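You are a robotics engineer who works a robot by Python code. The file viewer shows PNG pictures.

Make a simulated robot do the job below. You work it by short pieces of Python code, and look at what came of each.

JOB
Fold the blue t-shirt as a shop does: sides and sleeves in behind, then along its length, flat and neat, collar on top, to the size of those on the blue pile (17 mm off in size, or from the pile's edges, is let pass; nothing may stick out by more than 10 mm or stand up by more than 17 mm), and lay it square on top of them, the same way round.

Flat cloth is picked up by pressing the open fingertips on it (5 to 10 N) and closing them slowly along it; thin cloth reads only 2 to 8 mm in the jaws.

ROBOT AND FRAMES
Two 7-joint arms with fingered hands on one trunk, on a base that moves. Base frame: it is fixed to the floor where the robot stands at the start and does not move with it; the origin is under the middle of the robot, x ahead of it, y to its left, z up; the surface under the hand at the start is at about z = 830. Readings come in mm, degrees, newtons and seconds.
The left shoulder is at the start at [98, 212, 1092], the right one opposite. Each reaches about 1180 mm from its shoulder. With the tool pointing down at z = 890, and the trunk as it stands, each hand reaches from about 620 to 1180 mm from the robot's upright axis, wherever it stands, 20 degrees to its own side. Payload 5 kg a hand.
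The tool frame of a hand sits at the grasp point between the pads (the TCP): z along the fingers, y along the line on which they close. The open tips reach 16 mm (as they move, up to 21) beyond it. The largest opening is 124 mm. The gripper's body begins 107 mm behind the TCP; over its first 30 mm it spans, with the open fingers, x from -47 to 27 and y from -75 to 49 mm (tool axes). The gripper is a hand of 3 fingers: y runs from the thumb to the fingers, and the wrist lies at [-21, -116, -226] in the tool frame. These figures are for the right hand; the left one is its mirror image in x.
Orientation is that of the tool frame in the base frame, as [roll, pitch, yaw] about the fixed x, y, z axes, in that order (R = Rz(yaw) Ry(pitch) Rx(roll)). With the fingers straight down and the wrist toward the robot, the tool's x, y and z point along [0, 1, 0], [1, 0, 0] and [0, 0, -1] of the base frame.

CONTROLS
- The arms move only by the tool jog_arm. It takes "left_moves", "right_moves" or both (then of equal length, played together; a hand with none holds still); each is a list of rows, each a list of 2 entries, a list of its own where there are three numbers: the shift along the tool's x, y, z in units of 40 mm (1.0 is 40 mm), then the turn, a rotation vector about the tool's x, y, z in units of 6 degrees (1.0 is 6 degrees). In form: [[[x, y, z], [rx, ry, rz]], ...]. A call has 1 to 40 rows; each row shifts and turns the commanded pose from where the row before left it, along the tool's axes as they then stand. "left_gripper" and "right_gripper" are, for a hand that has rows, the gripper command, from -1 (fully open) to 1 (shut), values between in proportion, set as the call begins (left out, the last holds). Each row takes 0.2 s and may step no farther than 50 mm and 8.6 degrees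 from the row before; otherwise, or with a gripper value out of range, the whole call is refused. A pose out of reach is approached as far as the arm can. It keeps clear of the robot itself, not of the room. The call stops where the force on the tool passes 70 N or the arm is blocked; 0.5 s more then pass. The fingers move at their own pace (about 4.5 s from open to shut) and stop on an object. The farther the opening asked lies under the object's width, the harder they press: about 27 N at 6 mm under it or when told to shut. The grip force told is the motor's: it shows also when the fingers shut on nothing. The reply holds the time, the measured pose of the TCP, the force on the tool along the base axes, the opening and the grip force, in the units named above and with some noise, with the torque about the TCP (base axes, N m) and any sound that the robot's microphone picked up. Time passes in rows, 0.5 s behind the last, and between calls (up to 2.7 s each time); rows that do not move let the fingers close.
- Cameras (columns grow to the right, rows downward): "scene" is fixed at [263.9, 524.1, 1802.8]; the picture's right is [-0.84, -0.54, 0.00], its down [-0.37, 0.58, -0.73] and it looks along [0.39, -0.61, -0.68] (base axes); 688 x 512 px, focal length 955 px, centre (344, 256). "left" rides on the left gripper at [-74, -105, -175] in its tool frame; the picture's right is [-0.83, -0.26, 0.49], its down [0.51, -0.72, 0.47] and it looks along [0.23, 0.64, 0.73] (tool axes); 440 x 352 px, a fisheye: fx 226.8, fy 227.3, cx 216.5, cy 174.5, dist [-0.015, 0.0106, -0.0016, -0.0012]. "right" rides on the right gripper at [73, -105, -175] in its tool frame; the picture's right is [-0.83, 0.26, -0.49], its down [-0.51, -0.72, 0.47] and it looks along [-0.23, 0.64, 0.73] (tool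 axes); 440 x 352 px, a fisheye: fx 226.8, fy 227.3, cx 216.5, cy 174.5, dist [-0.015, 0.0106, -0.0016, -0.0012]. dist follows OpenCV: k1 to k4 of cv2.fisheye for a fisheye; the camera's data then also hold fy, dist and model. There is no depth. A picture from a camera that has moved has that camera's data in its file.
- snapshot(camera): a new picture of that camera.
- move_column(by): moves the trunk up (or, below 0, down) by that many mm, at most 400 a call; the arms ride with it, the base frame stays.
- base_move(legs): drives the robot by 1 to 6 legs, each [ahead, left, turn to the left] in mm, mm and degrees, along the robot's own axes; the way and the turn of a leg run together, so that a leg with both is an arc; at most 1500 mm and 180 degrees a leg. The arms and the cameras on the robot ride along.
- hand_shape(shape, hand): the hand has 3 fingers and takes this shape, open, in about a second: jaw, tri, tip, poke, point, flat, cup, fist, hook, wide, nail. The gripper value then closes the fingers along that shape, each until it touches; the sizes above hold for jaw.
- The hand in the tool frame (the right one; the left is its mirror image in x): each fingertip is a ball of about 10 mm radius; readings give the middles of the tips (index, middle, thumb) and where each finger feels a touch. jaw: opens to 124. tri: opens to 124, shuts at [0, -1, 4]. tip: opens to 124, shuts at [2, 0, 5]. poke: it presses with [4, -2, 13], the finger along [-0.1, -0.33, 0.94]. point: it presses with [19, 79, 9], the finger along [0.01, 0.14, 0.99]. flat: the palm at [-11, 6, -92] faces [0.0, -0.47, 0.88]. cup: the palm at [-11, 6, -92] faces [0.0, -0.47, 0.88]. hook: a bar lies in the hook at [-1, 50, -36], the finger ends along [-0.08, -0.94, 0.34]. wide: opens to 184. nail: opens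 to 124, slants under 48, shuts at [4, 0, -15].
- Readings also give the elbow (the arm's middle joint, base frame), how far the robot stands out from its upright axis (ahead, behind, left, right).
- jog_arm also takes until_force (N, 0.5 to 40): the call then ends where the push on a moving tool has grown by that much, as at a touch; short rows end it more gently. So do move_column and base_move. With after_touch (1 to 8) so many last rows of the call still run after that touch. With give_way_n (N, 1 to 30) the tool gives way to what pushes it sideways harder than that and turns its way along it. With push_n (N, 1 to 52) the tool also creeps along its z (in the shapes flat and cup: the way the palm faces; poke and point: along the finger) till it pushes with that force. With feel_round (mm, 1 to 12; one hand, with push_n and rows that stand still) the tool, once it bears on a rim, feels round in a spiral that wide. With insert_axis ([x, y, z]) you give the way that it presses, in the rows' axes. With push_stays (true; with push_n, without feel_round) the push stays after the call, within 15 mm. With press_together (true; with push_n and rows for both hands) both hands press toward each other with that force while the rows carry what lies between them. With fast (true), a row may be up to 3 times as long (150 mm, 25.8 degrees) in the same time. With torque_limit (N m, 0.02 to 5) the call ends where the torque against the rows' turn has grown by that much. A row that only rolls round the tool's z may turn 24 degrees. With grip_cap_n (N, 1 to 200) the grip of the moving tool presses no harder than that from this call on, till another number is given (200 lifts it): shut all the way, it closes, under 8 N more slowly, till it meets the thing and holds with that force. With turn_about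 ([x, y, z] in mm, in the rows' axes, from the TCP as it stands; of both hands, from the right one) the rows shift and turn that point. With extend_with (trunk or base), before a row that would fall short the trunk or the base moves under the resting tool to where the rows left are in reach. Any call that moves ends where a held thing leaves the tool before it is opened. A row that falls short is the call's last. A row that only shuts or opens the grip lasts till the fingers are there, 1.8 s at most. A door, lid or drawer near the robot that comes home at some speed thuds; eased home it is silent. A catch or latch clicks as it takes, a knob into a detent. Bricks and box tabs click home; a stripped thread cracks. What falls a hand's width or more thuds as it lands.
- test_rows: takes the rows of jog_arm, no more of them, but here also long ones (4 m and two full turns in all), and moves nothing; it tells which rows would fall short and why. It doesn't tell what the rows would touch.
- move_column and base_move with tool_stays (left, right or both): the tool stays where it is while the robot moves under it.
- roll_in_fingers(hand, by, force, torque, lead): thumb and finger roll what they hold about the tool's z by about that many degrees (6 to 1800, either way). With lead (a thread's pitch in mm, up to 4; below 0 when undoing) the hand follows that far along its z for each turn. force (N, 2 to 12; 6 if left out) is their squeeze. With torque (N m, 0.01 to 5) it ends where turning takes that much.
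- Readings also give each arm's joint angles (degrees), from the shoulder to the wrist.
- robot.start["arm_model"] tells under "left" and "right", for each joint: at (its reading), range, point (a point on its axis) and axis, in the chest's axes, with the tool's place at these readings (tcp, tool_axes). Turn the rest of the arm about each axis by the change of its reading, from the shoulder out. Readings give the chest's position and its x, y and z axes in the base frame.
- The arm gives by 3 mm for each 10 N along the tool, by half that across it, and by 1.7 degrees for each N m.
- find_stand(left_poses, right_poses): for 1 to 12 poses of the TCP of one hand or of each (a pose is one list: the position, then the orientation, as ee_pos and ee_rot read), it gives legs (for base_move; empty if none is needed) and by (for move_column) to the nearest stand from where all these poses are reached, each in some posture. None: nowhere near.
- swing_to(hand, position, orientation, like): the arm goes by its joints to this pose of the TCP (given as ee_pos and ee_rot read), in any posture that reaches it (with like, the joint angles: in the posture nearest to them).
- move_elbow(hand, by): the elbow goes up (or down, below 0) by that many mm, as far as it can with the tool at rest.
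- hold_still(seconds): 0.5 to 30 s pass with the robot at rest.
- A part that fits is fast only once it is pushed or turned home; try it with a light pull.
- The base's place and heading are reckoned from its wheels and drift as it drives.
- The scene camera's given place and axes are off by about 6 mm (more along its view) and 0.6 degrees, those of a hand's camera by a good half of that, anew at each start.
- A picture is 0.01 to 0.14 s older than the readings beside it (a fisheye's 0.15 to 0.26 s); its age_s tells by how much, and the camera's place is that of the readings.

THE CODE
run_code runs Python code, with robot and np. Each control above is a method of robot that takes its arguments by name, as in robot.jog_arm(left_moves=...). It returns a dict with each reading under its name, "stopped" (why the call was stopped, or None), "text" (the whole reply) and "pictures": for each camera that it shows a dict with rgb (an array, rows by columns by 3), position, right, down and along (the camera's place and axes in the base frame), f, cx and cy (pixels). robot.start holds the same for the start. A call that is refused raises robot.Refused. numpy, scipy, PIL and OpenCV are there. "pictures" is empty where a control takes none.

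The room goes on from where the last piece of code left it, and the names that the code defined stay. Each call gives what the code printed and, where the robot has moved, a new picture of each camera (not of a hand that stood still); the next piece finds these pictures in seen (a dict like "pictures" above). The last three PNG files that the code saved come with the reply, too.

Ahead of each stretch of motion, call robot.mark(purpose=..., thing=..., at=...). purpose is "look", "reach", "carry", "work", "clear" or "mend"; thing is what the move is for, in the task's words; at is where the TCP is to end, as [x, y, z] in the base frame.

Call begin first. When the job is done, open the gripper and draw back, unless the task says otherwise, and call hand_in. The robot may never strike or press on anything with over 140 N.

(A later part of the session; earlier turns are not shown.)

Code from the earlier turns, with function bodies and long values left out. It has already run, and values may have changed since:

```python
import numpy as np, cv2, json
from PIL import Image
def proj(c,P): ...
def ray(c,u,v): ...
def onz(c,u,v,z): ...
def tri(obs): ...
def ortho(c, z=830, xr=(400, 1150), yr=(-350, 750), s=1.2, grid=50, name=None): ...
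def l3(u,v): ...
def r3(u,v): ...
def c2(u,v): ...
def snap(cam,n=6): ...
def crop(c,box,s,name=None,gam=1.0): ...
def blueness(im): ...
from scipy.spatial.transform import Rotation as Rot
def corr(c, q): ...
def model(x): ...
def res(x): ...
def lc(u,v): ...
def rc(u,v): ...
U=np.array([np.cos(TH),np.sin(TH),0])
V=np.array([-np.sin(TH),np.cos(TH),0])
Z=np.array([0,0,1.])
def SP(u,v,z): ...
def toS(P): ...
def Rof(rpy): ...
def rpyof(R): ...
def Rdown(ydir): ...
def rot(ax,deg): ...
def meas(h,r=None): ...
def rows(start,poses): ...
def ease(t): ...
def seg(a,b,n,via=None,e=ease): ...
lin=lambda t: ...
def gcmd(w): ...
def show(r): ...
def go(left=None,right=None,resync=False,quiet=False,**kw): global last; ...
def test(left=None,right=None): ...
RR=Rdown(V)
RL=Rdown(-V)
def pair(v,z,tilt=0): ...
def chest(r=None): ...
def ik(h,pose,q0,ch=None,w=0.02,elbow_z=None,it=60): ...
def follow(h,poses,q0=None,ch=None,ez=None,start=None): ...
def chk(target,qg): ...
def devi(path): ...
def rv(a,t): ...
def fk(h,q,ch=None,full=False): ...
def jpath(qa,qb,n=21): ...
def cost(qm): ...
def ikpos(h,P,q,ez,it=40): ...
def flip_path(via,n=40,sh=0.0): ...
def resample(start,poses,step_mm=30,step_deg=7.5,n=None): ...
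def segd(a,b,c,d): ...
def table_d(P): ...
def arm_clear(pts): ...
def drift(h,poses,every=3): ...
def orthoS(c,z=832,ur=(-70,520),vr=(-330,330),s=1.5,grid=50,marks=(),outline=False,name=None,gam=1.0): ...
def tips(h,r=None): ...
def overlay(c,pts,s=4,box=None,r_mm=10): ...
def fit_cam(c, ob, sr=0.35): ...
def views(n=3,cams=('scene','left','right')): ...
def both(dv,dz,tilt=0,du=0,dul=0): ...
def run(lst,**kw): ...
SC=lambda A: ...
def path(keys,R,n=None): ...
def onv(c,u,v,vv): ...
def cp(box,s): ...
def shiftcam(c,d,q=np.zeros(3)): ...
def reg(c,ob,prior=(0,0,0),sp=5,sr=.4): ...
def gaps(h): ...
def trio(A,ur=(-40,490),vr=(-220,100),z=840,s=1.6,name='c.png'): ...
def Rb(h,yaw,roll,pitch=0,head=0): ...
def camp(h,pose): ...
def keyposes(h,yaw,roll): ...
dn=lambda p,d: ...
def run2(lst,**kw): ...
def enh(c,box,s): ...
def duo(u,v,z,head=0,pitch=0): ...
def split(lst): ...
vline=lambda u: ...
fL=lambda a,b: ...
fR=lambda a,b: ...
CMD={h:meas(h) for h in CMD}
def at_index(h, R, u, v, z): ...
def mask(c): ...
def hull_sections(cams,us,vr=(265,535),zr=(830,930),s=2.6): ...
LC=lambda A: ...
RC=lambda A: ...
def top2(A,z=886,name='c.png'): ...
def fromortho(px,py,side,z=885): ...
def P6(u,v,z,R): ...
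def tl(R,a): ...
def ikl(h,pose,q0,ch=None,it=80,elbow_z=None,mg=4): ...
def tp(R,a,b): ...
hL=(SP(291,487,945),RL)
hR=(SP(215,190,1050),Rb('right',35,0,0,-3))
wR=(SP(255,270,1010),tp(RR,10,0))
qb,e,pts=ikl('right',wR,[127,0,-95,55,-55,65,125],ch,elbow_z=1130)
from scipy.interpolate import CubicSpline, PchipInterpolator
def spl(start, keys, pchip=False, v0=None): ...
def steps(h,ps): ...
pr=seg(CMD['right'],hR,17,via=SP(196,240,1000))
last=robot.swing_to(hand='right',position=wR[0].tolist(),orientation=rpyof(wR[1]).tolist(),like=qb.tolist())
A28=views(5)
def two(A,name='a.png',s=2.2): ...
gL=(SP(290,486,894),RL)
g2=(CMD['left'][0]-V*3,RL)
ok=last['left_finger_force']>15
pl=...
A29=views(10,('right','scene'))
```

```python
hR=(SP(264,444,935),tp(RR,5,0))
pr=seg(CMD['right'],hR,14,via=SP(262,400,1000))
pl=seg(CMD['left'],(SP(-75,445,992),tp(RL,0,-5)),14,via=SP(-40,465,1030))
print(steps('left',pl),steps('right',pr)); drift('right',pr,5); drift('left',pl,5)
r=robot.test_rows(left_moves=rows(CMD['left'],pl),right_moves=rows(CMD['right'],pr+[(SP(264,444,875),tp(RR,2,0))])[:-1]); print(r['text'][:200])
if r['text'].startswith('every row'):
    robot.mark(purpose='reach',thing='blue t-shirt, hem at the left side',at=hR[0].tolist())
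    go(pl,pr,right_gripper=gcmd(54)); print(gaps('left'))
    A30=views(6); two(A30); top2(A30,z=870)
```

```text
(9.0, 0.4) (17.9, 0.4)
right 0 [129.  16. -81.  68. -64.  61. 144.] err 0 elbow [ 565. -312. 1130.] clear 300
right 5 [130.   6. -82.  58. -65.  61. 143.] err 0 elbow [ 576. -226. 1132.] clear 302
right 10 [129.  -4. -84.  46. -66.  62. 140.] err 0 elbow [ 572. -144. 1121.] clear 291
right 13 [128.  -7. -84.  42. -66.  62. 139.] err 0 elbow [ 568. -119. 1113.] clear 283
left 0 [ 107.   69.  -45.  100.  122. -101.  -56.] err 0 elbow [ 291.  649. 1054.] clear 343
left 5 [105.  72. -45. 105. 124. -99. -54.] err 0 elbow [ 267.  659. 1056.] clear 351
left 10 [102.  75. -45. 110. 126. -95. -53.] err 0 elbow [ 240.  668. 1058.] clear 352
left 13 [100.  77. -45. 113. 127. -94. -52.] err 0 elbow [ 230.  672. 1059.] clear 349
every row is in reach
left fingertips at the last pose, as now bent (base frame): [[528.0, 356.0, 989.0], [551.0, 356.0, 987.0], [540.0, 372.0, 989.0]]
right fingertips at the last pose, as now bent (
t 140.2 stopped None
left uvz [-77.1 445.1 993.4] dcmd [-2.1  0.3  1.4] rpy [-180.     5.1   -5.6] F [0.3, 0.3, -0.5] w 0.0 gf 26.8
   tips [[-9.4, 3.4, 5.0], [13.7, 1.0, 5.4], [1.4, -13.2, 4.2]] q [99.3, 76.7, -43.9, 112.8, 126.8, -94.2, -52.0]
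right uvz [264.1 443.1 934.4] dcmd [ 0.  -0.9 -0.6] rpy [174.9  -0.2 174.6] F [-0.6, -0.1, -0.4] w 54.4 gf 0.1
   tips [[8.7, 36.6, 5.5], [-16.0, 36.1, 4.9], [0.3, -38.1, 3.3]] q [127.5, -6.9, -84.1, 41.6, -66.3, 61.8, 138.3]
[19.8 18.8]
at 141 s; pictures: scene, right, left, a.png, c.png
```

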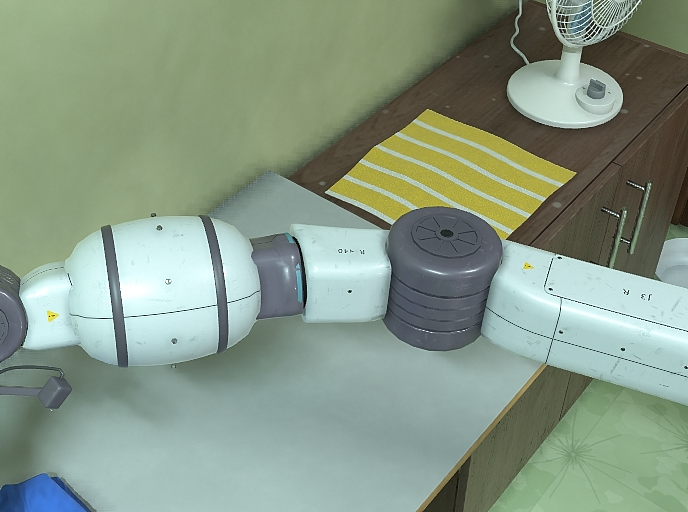

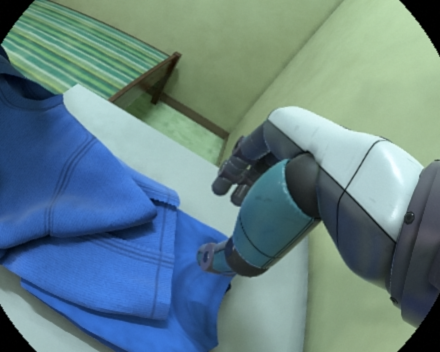

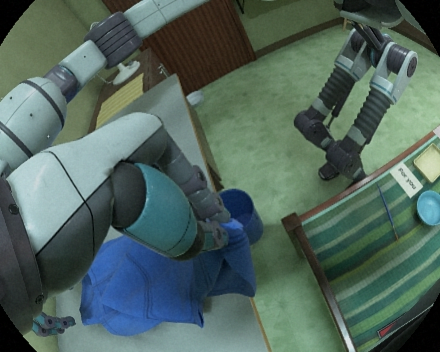

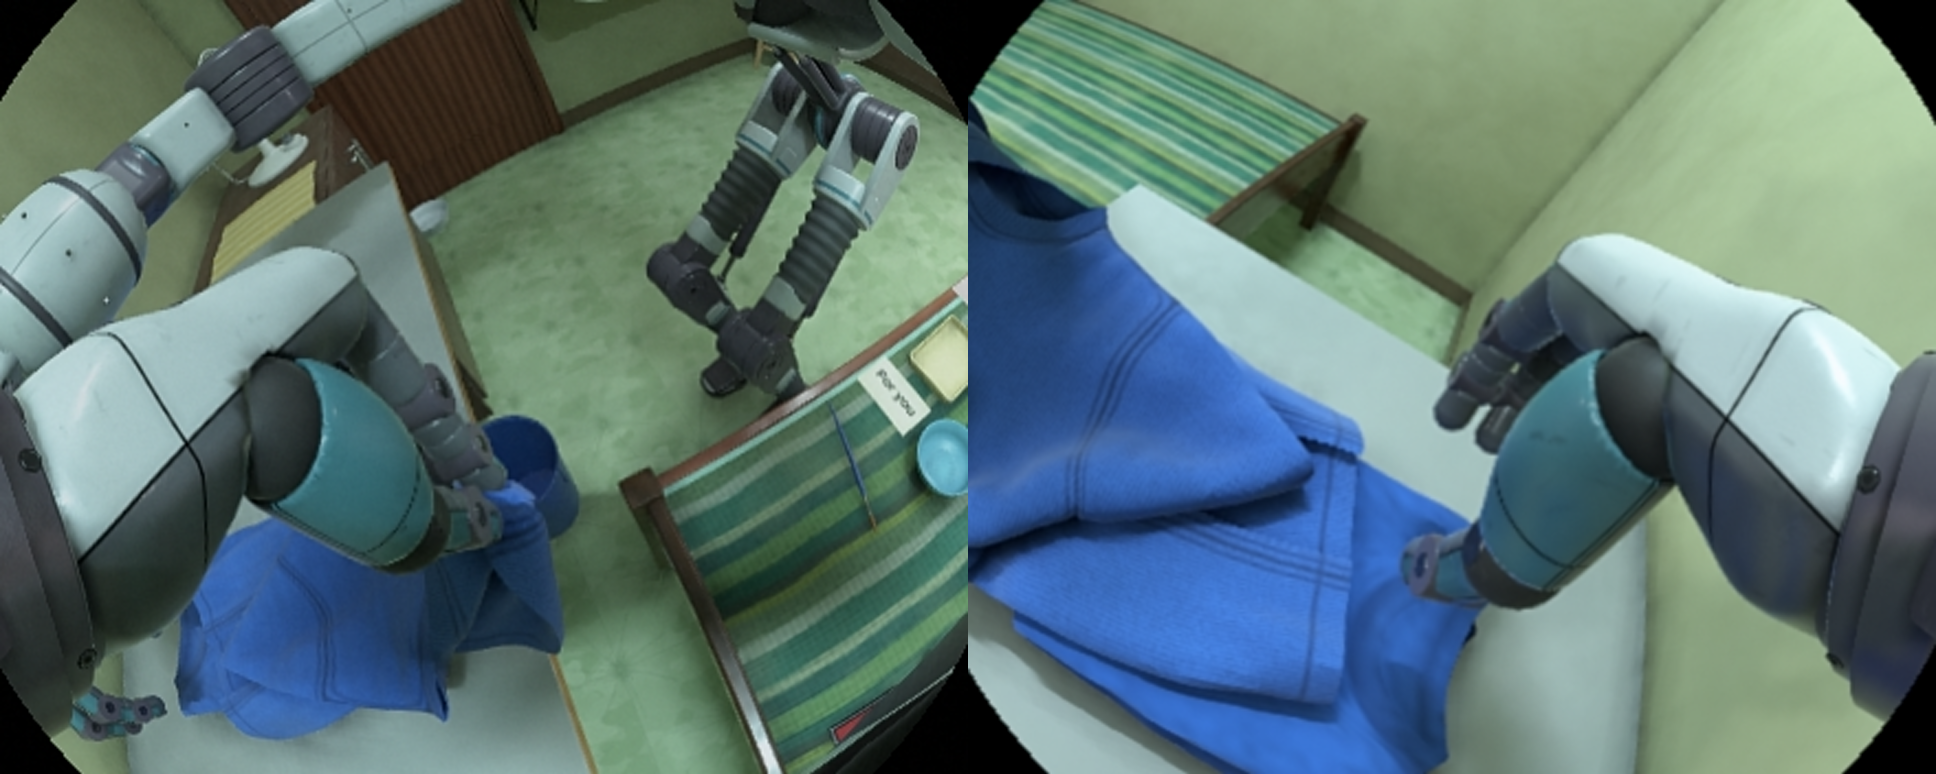

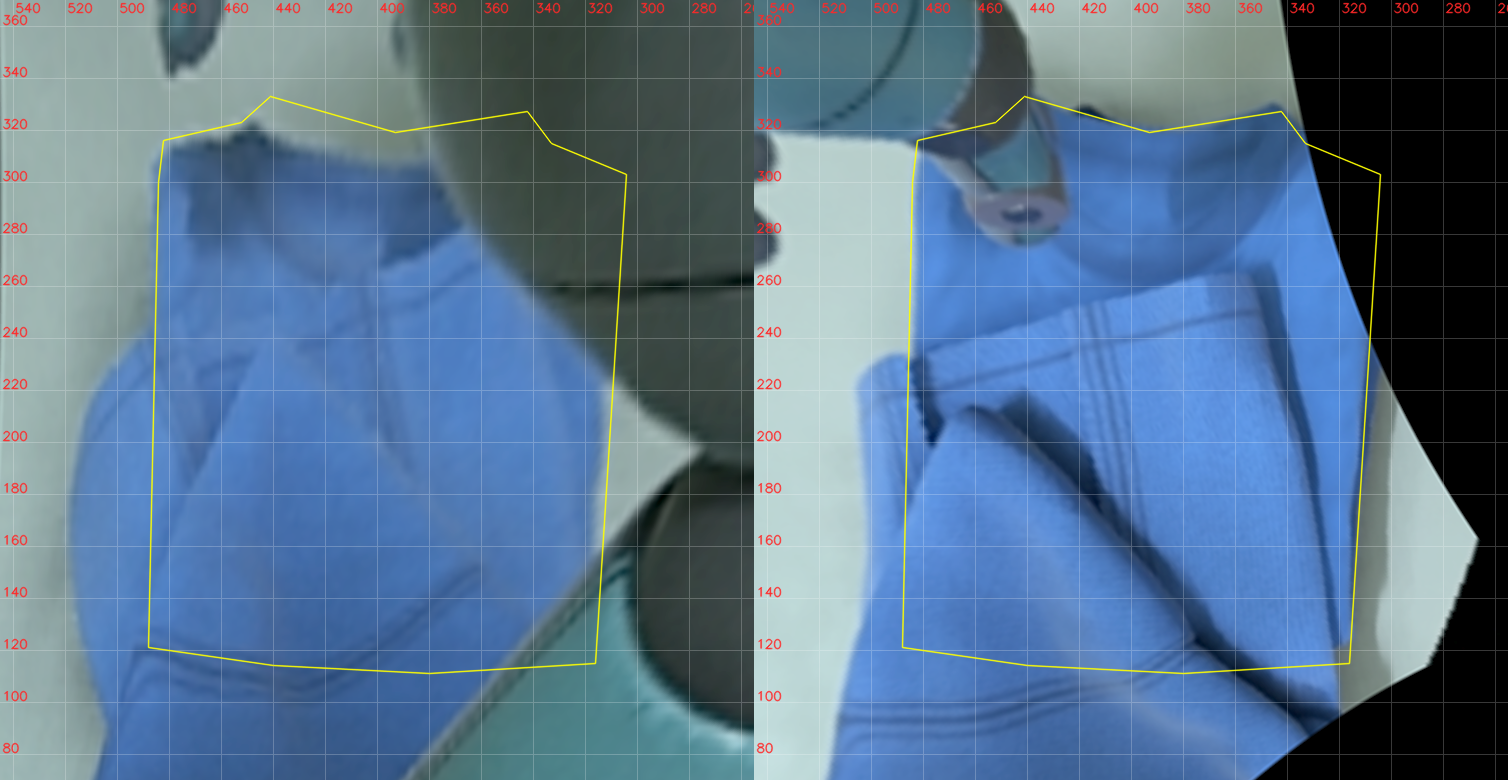

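```python
L,R_=LC(A30),RC(A30)
print(toS(L['position']),toS(R_['position']))
def fo(px,py,side,z): return fromortho(px,py,side,z)
pairs={'sleeve tip':((272,338),(975,408)),'flap edge R':((372,272),(1090,305)),'armseam':((480,568),(1197,640))}
for k,(a,b) in pairs.items():
    P,e=tri([(L,*proj(L,fo(*a,'L',870))),(R_,*proj(R_,fo(*b,'R',870)))]); print(k,np.round(toS(P),0),e)
Rp=rot(Z,14)@tp(RR,2,0); print('closing axis in S',(Rp[:,1]@U).round(2),(Rp[:,1]@V).round(2))
Pc=SP(214,449,866)
mk=[toS(Pc+Rp@np.array(t)) for t in ([8.7,32,0],[-16,32,0],[0.3,-33,0])]
print(np.round(mk))
im=orthoS(R_,z=866,ur=(130,290),vr=(370,540),s=5,grid=20,gam=.75)
for m in mk: cv2.circle(im,(int((540-m[1])*5),int((290-m[0])*5)),50,(255,0,0),1)
im2=orthoS(L,z=866,ur=(130,290),vr=(370,540),s=5,grid=20,gam=.6)
Image.fromarray(np.hstack([im2,im])).save('c.png')
```

```text
[-136.   549.5 1170.5] [ 191.   329.5 1100.9]
sleeve tip [211. 448. 892.] [0.7, 0.7]
flap edge R [248. 409. 884.] [1.3, 1.3]
armseam [131. 372. 891.] [1.7, 1.7]
closing axis in S -0.24 0.97
[[198. 478. 867.]
 [222. 484. 867.]
 [222. 417. 865.]]
at 141 s; pictures: c.png
```

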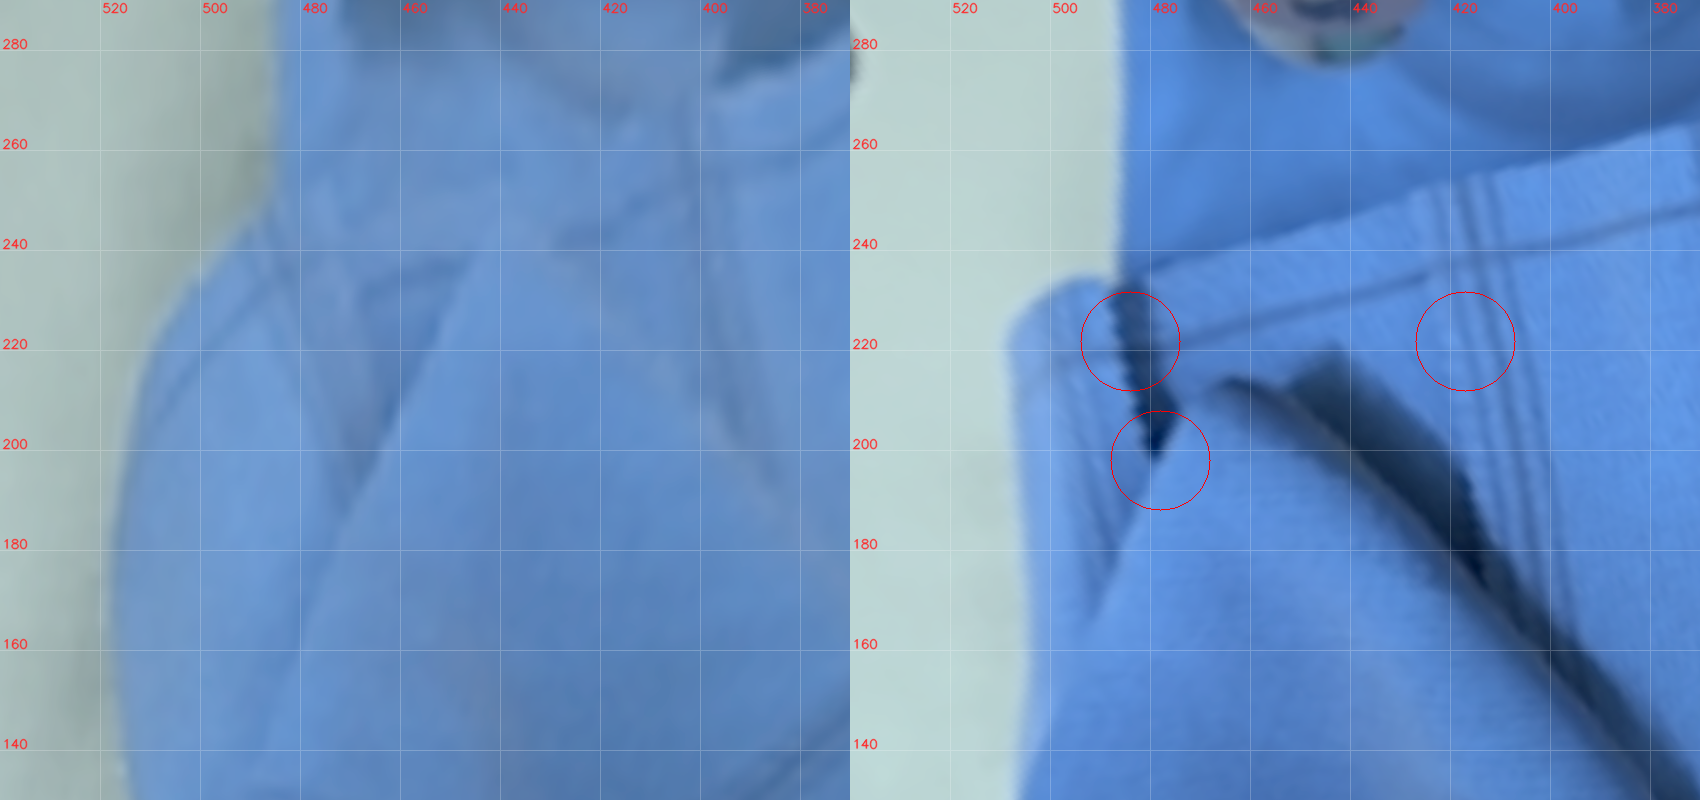

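```python
Rp=rot(Z,12)@tp(RR,2,0); yy=Rp[:,1]
th=SP(208,466-6,875-2.5)           # told place of the thumb tip's middle at touch
p1=th-Rp@np.array([0.3,-41,3]); print(toS(p1))
pr=spl(CMD['right'],[(7,(p1+Z*28,Rp)),(12,(p1+Z*7,Rp))]); print(steps('right',pr)); drift('right',pr,6)
r=test(right=pr+[(p1-Z*3,Rp)])
if r['text'].startswith('every row'):
    robot.mark(purpose='reach',thing='blue t-shirt, hem at the left side',at=p1.tolist())
    go(right=pr,right_gripper=gcmd(60),quiet=True)
    go(right=seg(CMD['right'],(p1-Z*5,Rp),4,e=lin),until_force=3,resync=True)
    A31=views(4,('right',)); Image.fromarray(crop(A31['right'],(100,100,330,350),4,gam=.8)).save('a.png')
    print([toS(t) for t in tips('right')], {k:v for k,v in last.items() if 'touch' in k})
```

```text
[199.8 500.  876.9]
(17.3, 2.4)
right 0 [128.  -7. -84.  42. -66.  62. 138.] err 0 elbow [ 568. -116. 1112.] clear 282
right 6 [126. -15. -84.  37. -65.  67. 130.] err 0 elbow [ 552.  -57. 1100.] clear 270
right 11 [125. -14. -85.  37. -66.  66. 130.] err 0 elbow [ 552.  -58. 1089.] clear 259
every row is in reach
right fingertips at the last pose, as now bent (base frame): [[806.0, 421.0, 870.0], [831.0, 424.0, 870.0], [823.0, 349.0, 870.0]]
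t 144.1 stopped stopped in row 2 (right hand): the force on the tool changed by as much as was asked; the commanded pose now lies on the row's line, as far along as the tool got
left uvz [-77.5 445.5 993.7] dcmd [-2.4  0.7  1.7] rpy [-180.     5.1   -5.6] F [0.2, 0.2, -0.3] w 0.0 gf 26.7
   tips [[-9.4, 3.4, 5.0], [13.7, 1.0, 5.4], [1.4, -13.2, 4.2]] q [99.3, 76.7, -43.9, 112.8, 126.8, -94.2, -52.1]
right uvz [199.2 499.3 885.5] dcmd [-0.7 -0.7 13.6] rpy [ 178.3    0.2 -173.3] F [-0.6, 1.2, 2.6] w 58.9 gf 0.0
   tips [[8.4, 38.9, 4.4], [-16.1, 39.2, 4.8], [-0.5, -39.5, 3.9]] q [124.9, -14.5, -84.8, 37.4, -66.0, 65.9, 129.4]
[array([182.7, 535.6, 882.2]), array([206.5, 541.1, 881.9]), array([208.1, 460.9, 880.4])] {}
at 144 s; pictures: scene, right, a.png
```

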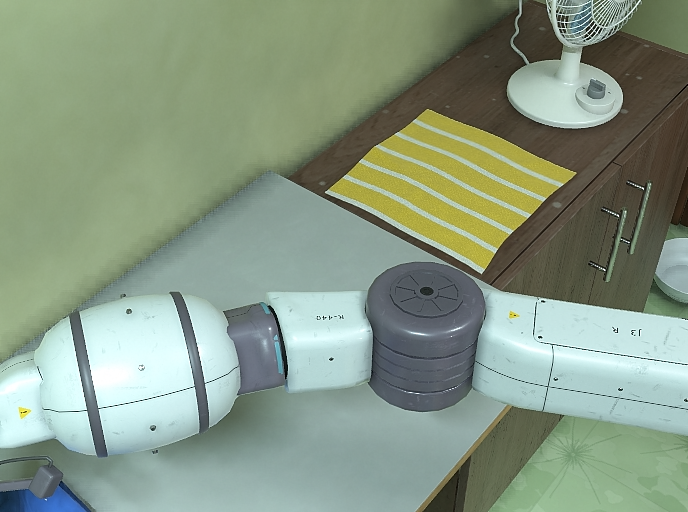

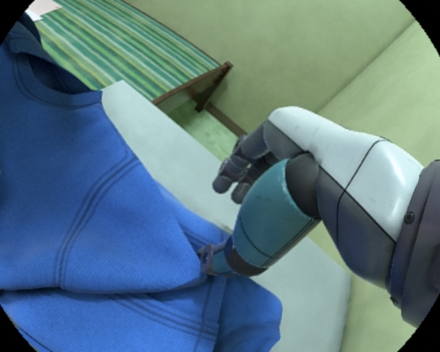

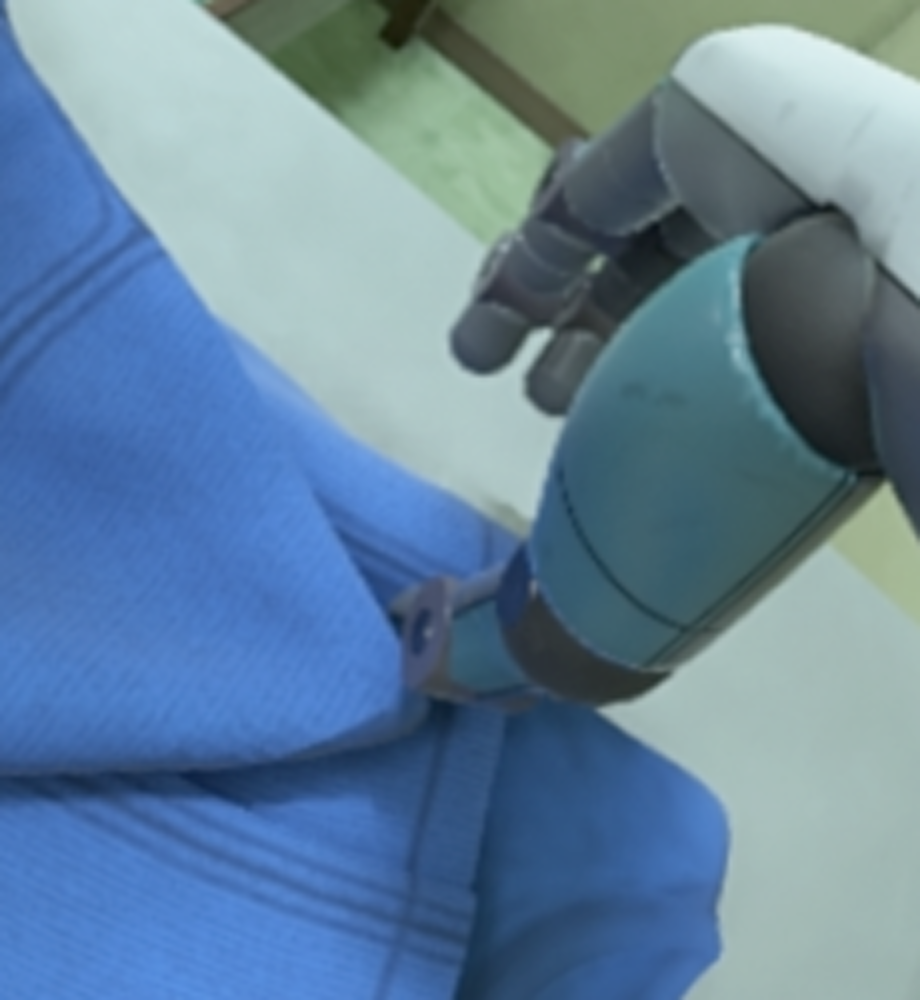

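```python
robot.mark(purpose='work',thing='blue t-shirt: pinch the hem at the left side',at=(CMD['right'][0]-yy*62).tolist())
yh=yy-Z*(yy@Z); yh/=np.linalg.norm(yh)
CMD['right']=(CMD['right'][0],Rp)
go(right=seg(CMD['right'],(CMD['right'][0]-yh*33,Rp),7),push_n=5,resync=True)
A31=views(4,('right',)); Image.fromarray(crop(A31['right'],(100,100,330,350),4,gam=.8)).save('a.png')
print([toS(t) for t in tips('right')])
```

```text
t 146.2 stopped None
left uvz [-77.7 445.3 993.8] dcmd [-2.6  0.6  1.8] rpy [179.9   5.1  -5.6] F [0.2, 0.2, -0.3] w 0.0 gf 26.7
   tips [[-9.4, 3.4, 5.0], [13.7, 1.0, 5.4], [1.4, -13.2, 4.2]] q [99.3, 76.8, -43.9, 112.8, 126.8, -94.2, -52.1]
right uvz [205.8 467.7 884.9] dcmd [-0.2  0.7 -0.6] rpy [ 178.1    0.1 -173.8] F [-0.9, 2.9, 4.9] w 59.8 gf 0.0
   tips [[8.4, 38.9, 4.4], [-16.1, 39.2, 4.8], [-0.5, -39.5, 3.9]] q [124.6, -9.4, -85.1, 44.0, -66.3, 65.0, 131.3]
[array([189.6, 504.2, 881.8]), array([213.5, 509.5, 881.4]), array([214.4, 429.3, 879.7])]
at 146 s; pictures: scene, right, a.png
```

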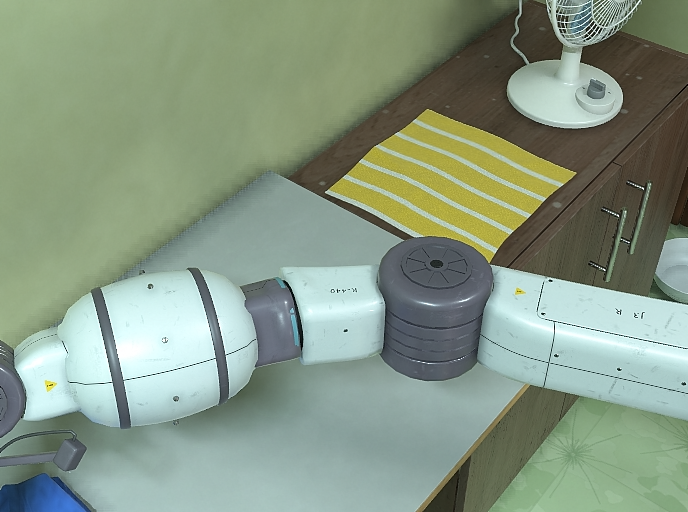

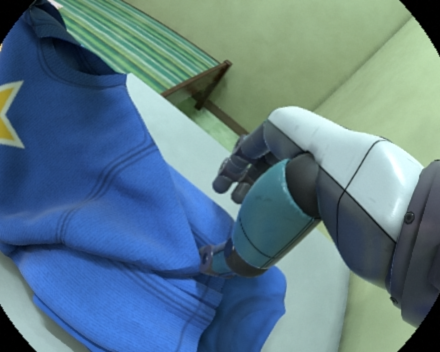

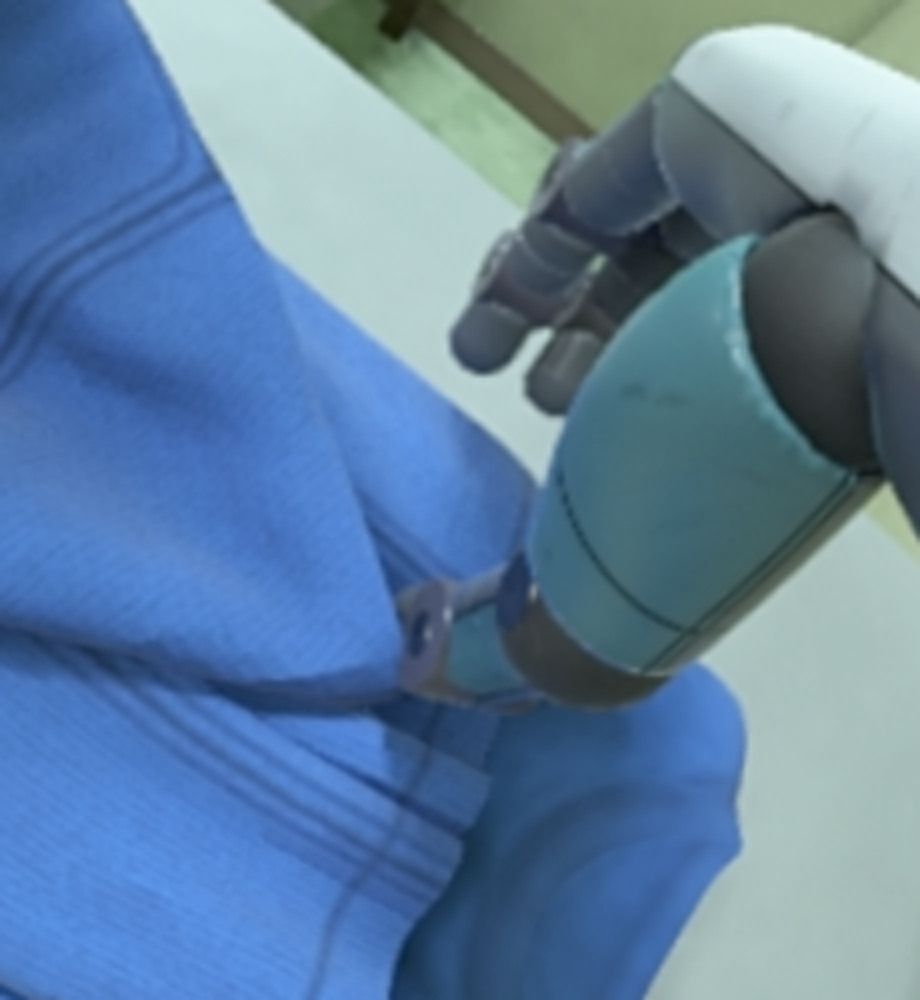

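```python
Rp2=rot(Z,12)@tp(RR,-2,0)
a=CMD['right']; pr=[]
for i in range(1,13):
    t=min(1,i/11); Ri=rot(Z,12)@tp(RR,2-4*min(1,i/3),0)
    pr.append((a[0]-yh*26*t-Z*(2.7*min(1,i/3))*(1-.7*t),Ri))
go(right=pr,right_gripper=1.0,push_n=5,resync=True); print(gaps('right'))
CMD['right']=(CMD['right'][0],Rp2)
go(right=seg(CMD['right'],(CMD['right'][0]+Z*60+U*10+V*10,rot(Z,8)@tp(RR,5,3)),6)); print(gaps('right'))
A32=views(4); two(A32)
```

```text
t 149.2 stopped None
left uvz [-77.6 445.2 993.8] dcmd [-2.6  0.5  1.8] rpy [-180.     5.1   -5.6] F [0.3, 0.3, -0.5] w 0.0 gf 26.9
   tips [[-9.4, 3.4, 5.0], [13.7, 1.0, 5.4], [1.4, -13.2, 4.2]] q [99.3, 76.8, -43.9, 112.8, 126.8, -94.2, -52.1]
right uvz [211.9 441.5 883.6] dcmd [ 0.6 -0.9 -0.5] rpy [-178.2   -0.1 -173.6] F [-0.9, 2.3, 4.5] w 17.3 gf 18.9
   tips [[7.6, 27.2, 5.3], [-16.1, 24.2, 4.7], [-0.3, -12.9, 3.6]] q [125.7, -8.0, -86.5, 45.3, -67.1, 67.4, 132.1]
[40.9 40.3]
t 151.0 stopped None
left uvz [-77.3 445.6 993.5] dcmd [-2.2  0.8  1.5] rpy [179.9   5.1  -5.6] F [0.4, 0.3, -0.6] w 0.0 gf 27.0
   tips [[-9.4, 3.4, 5.0], [13.7, 1.0, 5.4], [1.4, -13.2, 4.2]] q [99.3, 76.8, -43.9, 112.7, 126.8, -94.2, -52.1]
right uvz [222.1 450.9 941.2] dcmd [ 0.2 -0.6 -2.4] rpy [ 174.8    2.8 -177.8] F [-0.5, 0.4, -0.5] w 12.6 gf 27.0
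   tips [[9.1, 19.5, 4.3], [-14.8, 17.4, 3.7], [1.3, -4.3, 0.9]] q [127.6, -4.4, -83.7, 50.8, -67.1, 61.4, 136.5]
[25.3 27.2]
at 151 s; pictures: scene, right, a.png
```

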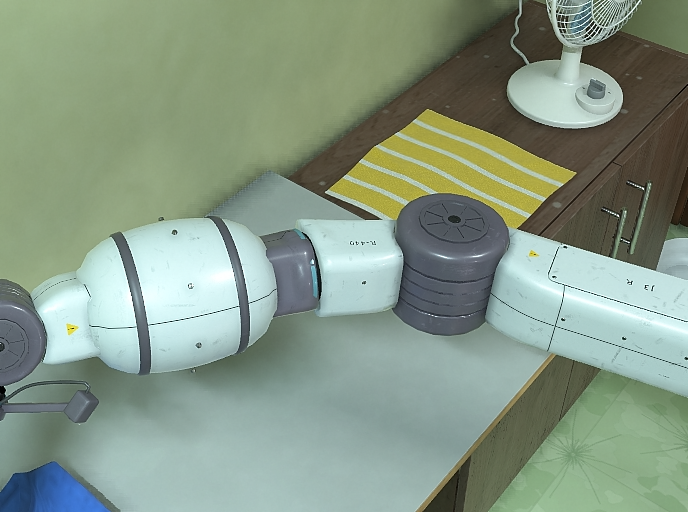

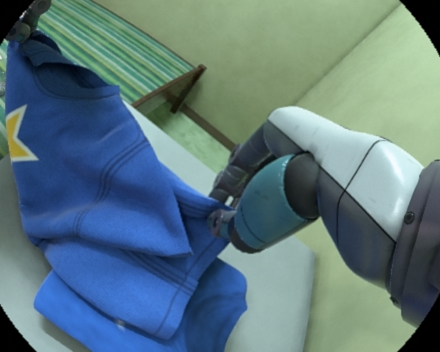

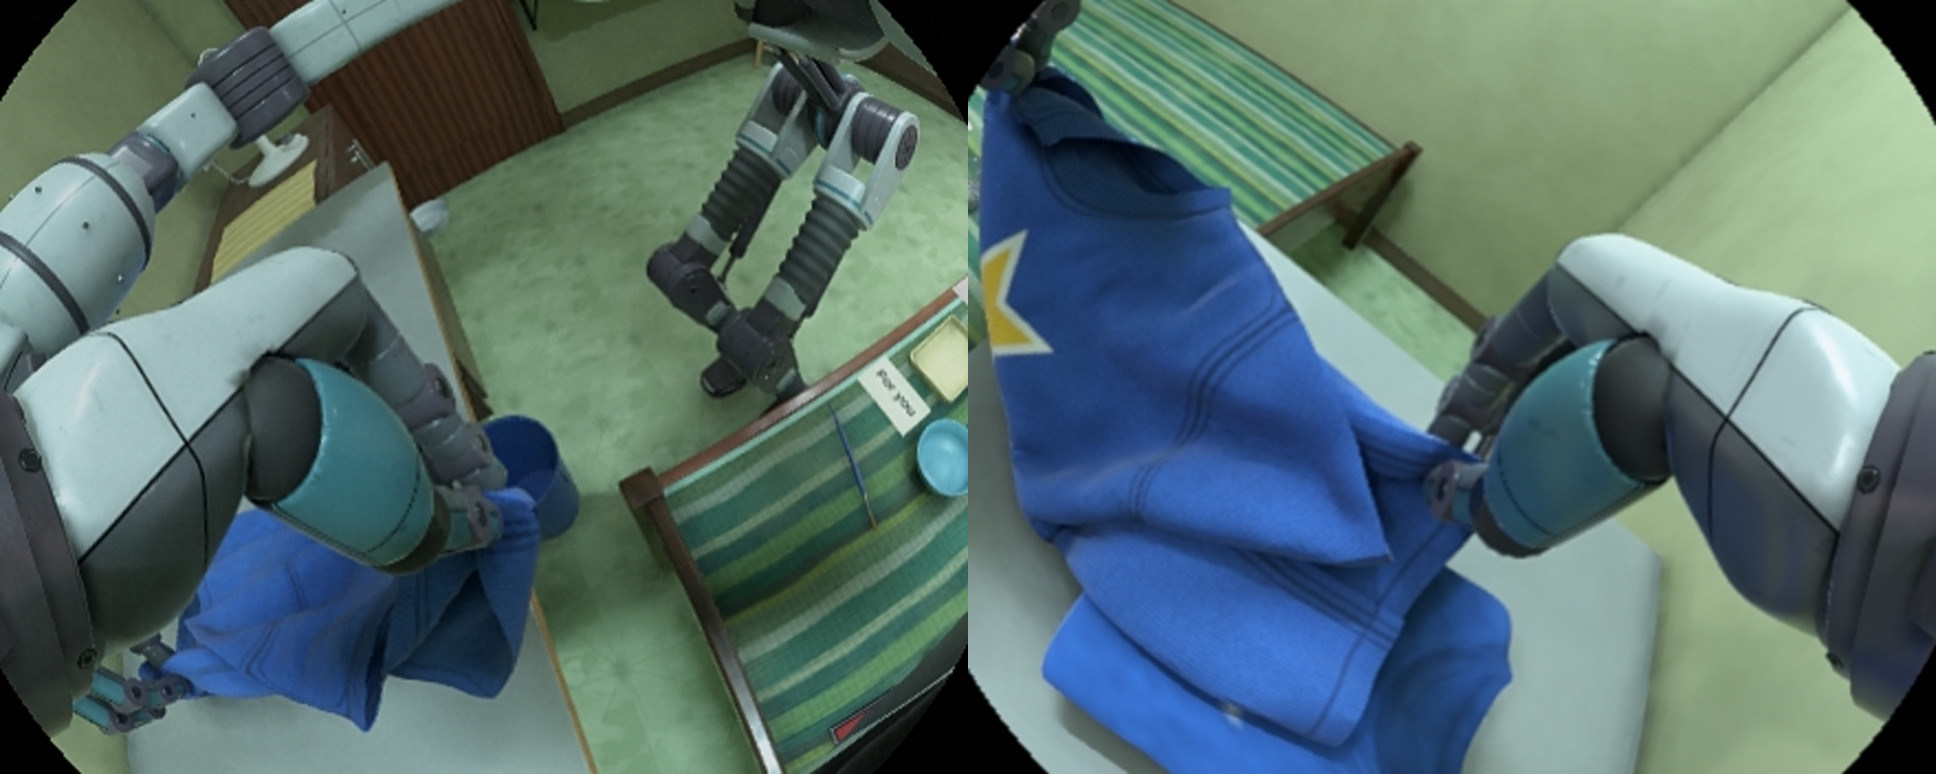

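```python
eL=(SP(8,245,1238),tp(RL,-25,0)); eR=(SP(383,240,1235),tp(RR,30,20))
pl=spl(CMD['left'],[(8,(SP(-40,425,1120),tp(RL,-12,-2))),(14,(SP(-5,345,1215),tp(RL,-22,0))),(21,eL)])
pr=spl(CMD['right'],[(8,(SP(285,420,1095),rot(Z,3)@tp(RR,22,13))),(14,(SP(352,340,1205),tp(RR,30,20))),(21,eR)])
print(steps('left',pl),steps('right',pr),[round(np.linalg.norm(a[0]-b[0])) for a,b in zip(pl,pr)])
drift('right',pr,4); drift('left',pl,5)
r=test(pl,pr)
if r['text'].startswith('every row'):
    robot.mark(purpose='mend',thing='blue t-shirt: hang it from its left side to unroll it',at=eR[0].tolist())
    go(pl,pr); print(gaps('left'),gaps('right'))
    A33=views(4); two(A33); Image.fromarray(crop(A33['scene'],(0,0,688,512),1.8)).save('b.png')
```

```text
(23.7, 2.2) (29.2, 3.5) [301, 303, 305, 308, 312, 316, 321, 326, 331, 337, 342, 347, 352, 357, 362, 365, 369, 371, 373, 375, 375]
right 0 [128.  -4. -84.  51. -67.  61. 137.] err 0 elbow [ 572. -141. 1116.] clear 286
right 4 [130.   0. -80.  56. -67.  55. 138.] err 0 elbow [ 575. -180. 1132.] clear 302
right 8 [132.   5. -75.  58. -68.  48. 137.] err 0 elbow [ 574. -223. 1154.] clear 324
right 12 [134.   9. -72.  57. -67.  46. 135.] err 0 elbow [ 569. -255. 1173.] clear 343
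right 16 [135.  14. -69.  55. -65.  50. 131.] err 0 elbow [ 563. -291. 1181.] clear 351
right 20 [135.  16. -67.  53. -63.  54. 128.] err 0 elbow [ 559. -310. 1182.] clear 352
left 0 [ 99.  76. -44. 112. 127. -94. -52.] err 0 elbow [ 232.  671. 1056.] clear 349
left 5 [105.  72. -41. 106. 133. -97. -49.] err 0 elbow [ 266.  660. 1059.] clear 369
left 10 [113.  64. -38.  99. 138. -95. -42.] err 0 elbow [ 330.  631. 1069.] clear 357
left 15 [117.  56. -39.  99. 137. -88. -35.] err 0 elbow [ 387.  594. 1080.] clear 321
left 20 [119.  51. -41. 102. 134. -83. -31.] err 0 elbow [ 417.  570. 1084.] clear 304
every row is in reach
left fingertips at the last pose, as now bent (base frame): [[592.0, 149.0, 1237.0], [615.0, 148.0, 1236.0], [603.0, 163.0, 1230.0]]
right fingertips at the last pose, as now bent (base frame): [[972.0, 131.0, 1235.0], [994.0, 124.0, 1242.0], [977.0, 107.0, 1229.0]]
t 155.9 stopped None
left uvz [   8.5  245.8 1239.7] dcmd [0.6 0.8 1.7] rpy [155.   -0.3  -5.7] F [7.2, -0.3, 0.0] w 0.0 gf 27.3
   tips [[-9.4, 2.6, 4.4], [13.7, 1.0, 5.4], [2.2, -12.7, 3.7]] q [119.1, 50.9, -40.1, 101.4, 134.2, -83.3, -30.7]
right uvz [ 383.7  239.3 1232.1] dcmd [ 0.7 -0.8 -2.9] rpy [148.1  17.2 164.1] F [-8.1, 1.7, -0.9] w 12.6 gf 26.6
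   tips [[9.1, 19.5, 4.3], [-14.8, 17.4, 3.7], [1.0, -2.7, 1.5]] q [136.0, 16.4, -70.3, 53.5, -59.6, 52.8, 126.7]
[19.2 18. ] [23.8 25.7]
at 157 s; pictures: scene, right, left, a.png, b.png
```

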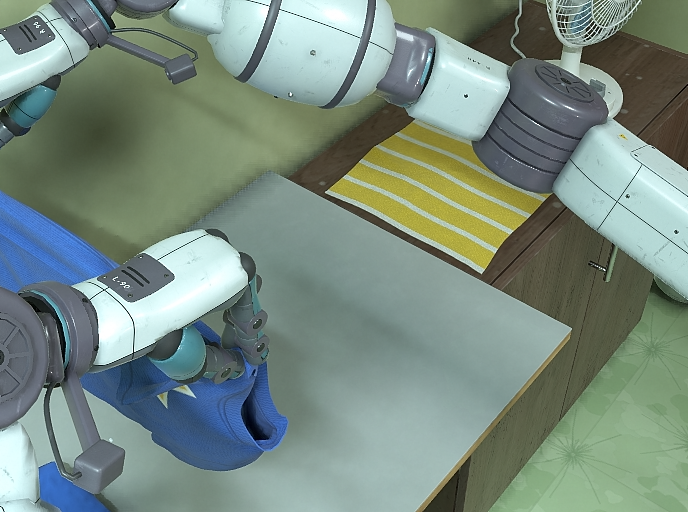

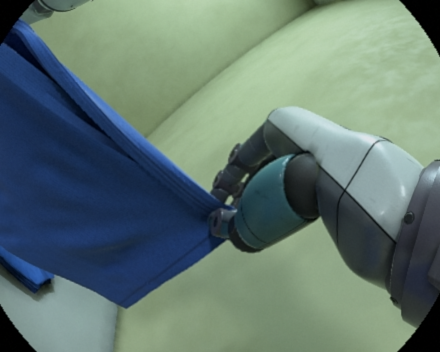

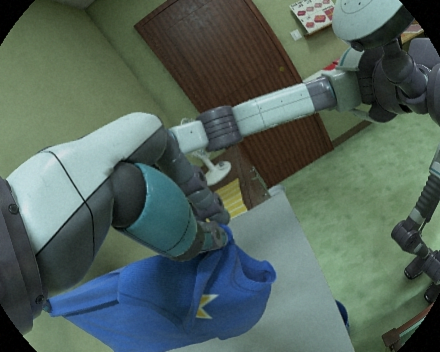

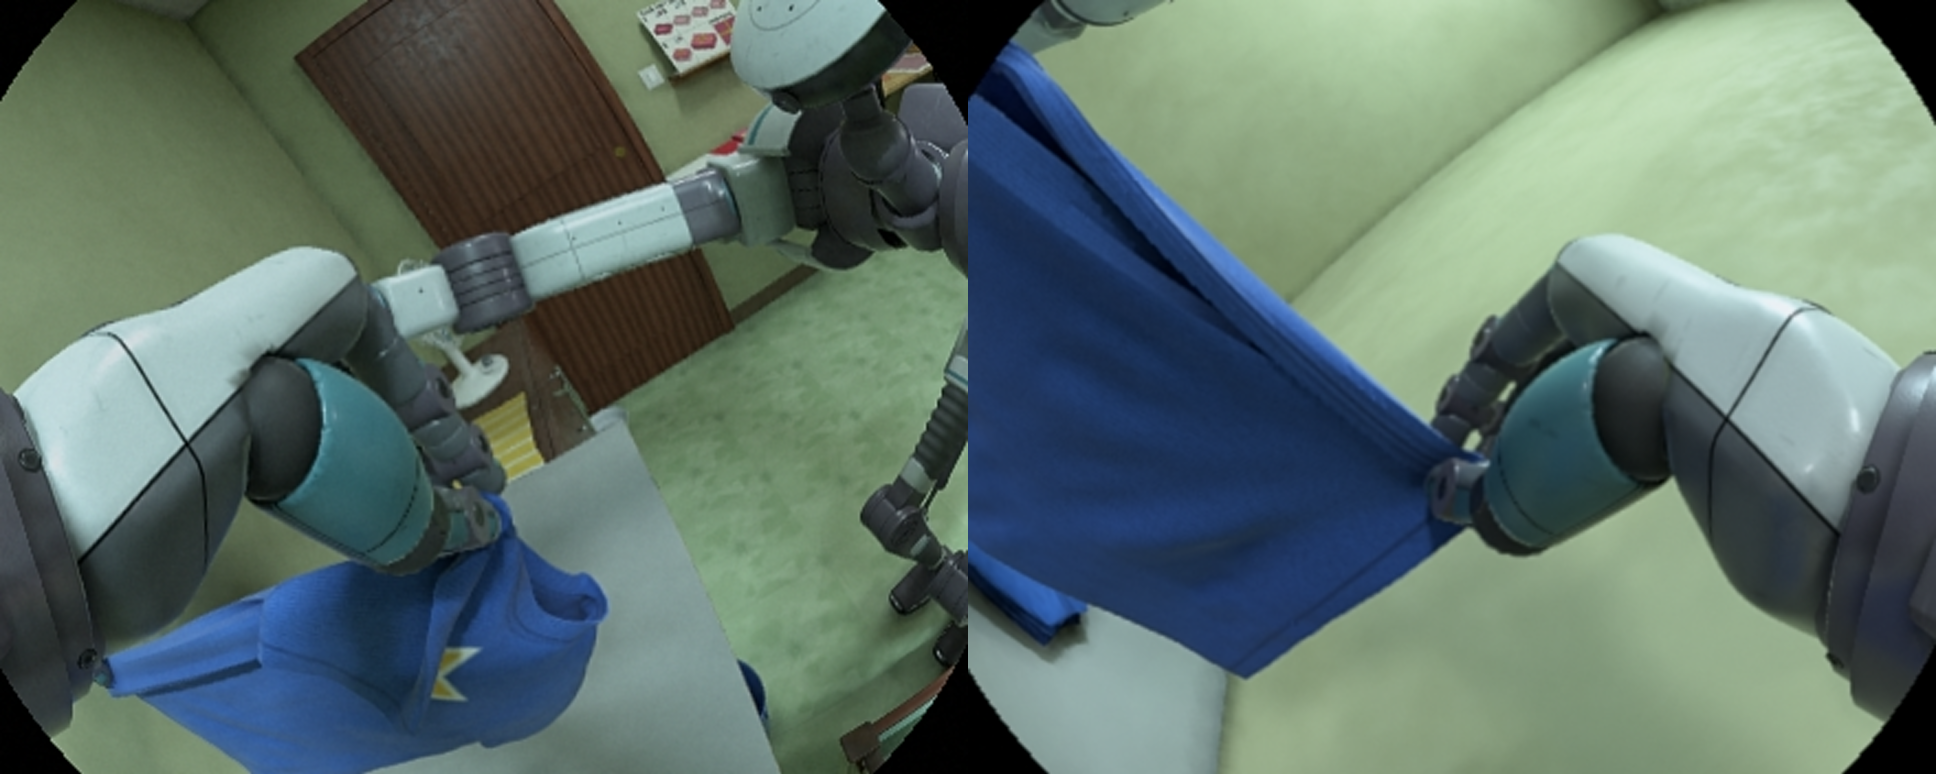

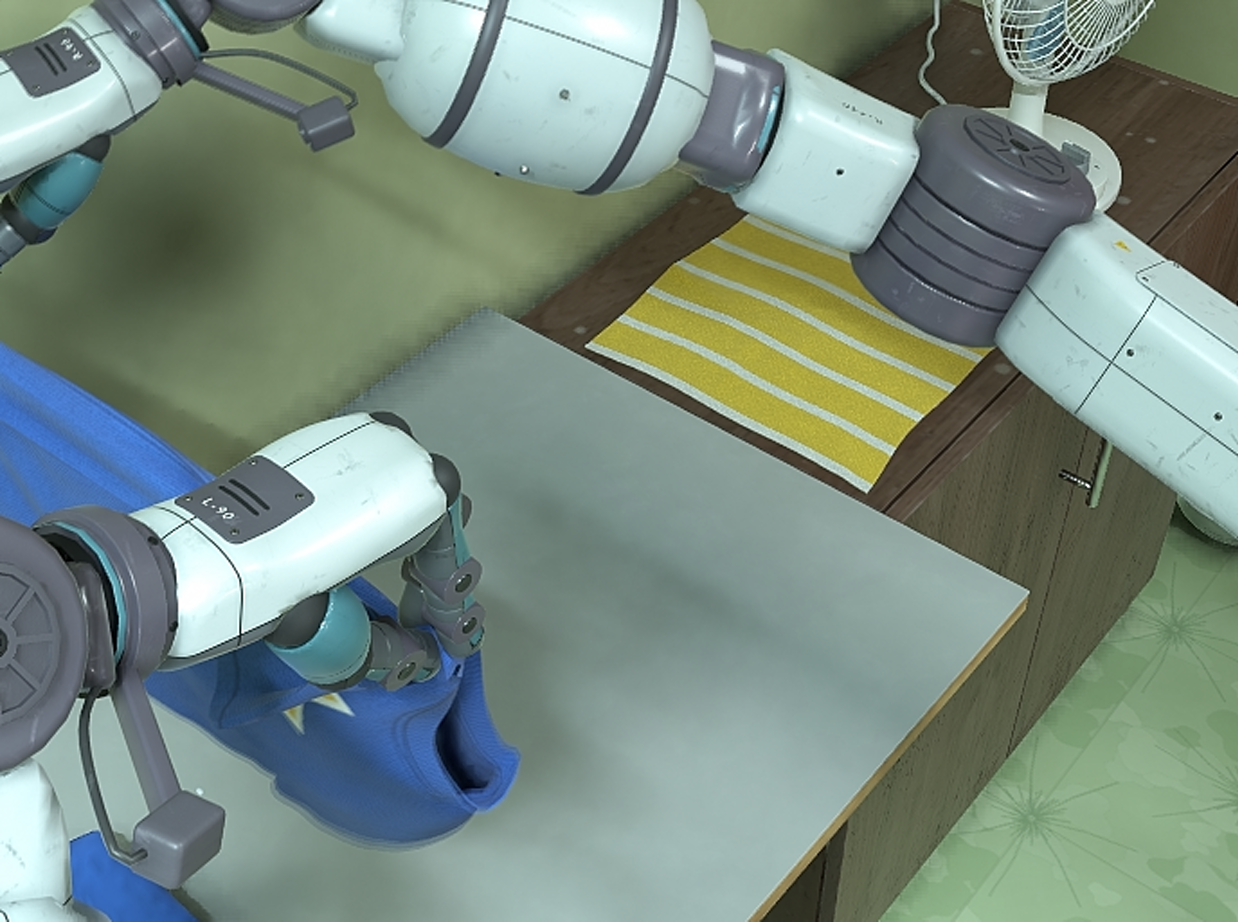

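```python
A33=views(8)
S_=SC(A33); L=shiftcam(A33['left'],(-4,-1,-3)); R_=RC(A33)
b1=(120,320,320,500); b2=(130,210,300,352)
Image.fromarray(np.hstack([cv2.resize(enh(A33['scene'],b1,4.5),(900,810)),cv2.resize(enh(A33['left'],b2,5.7),(969,810))])).save('a.png')
print(toS(L['position']),toS(R_['position']),toS(S_['position']))
P,e=tri([(S_,520/1.8,760/1.8),(L,606/2.2,605/2.2)]); print('R peak',toS(P),e)
P,e=tri([(S_,272/1.8,790/1.8),(L,485/2.2,742/2.2)]); print('notch',toS(P),e)
P,e=tri([(S_,302/1.8,733/1.8),(L,464/2.2,700/2.2)]); print('star',toS(P),e)
# right hem corner on the plane v=240
d=ray(R_,(1246-968)/2.2,678/2.2); t=(240-toS(R_['position'])[1])/(d@V); print('hem corner',toS(R_['position']+t*d))
```

```text
[ -68.9  414.  1349.6] [ 255.7   84.2 1300.7] [-366.2  582.7 1804.7]
R peak [  14.1  196.3 1066.7] [10.2, 10.2]
notch [  97.3  290.2 1087.3] [0.6, 0.6]
star [ 102.6  262.3 1101.3] [0.7, 0.7]
hem corner [ 421.1  240.  1033.3]
at 157 s; pictures: a.png
```

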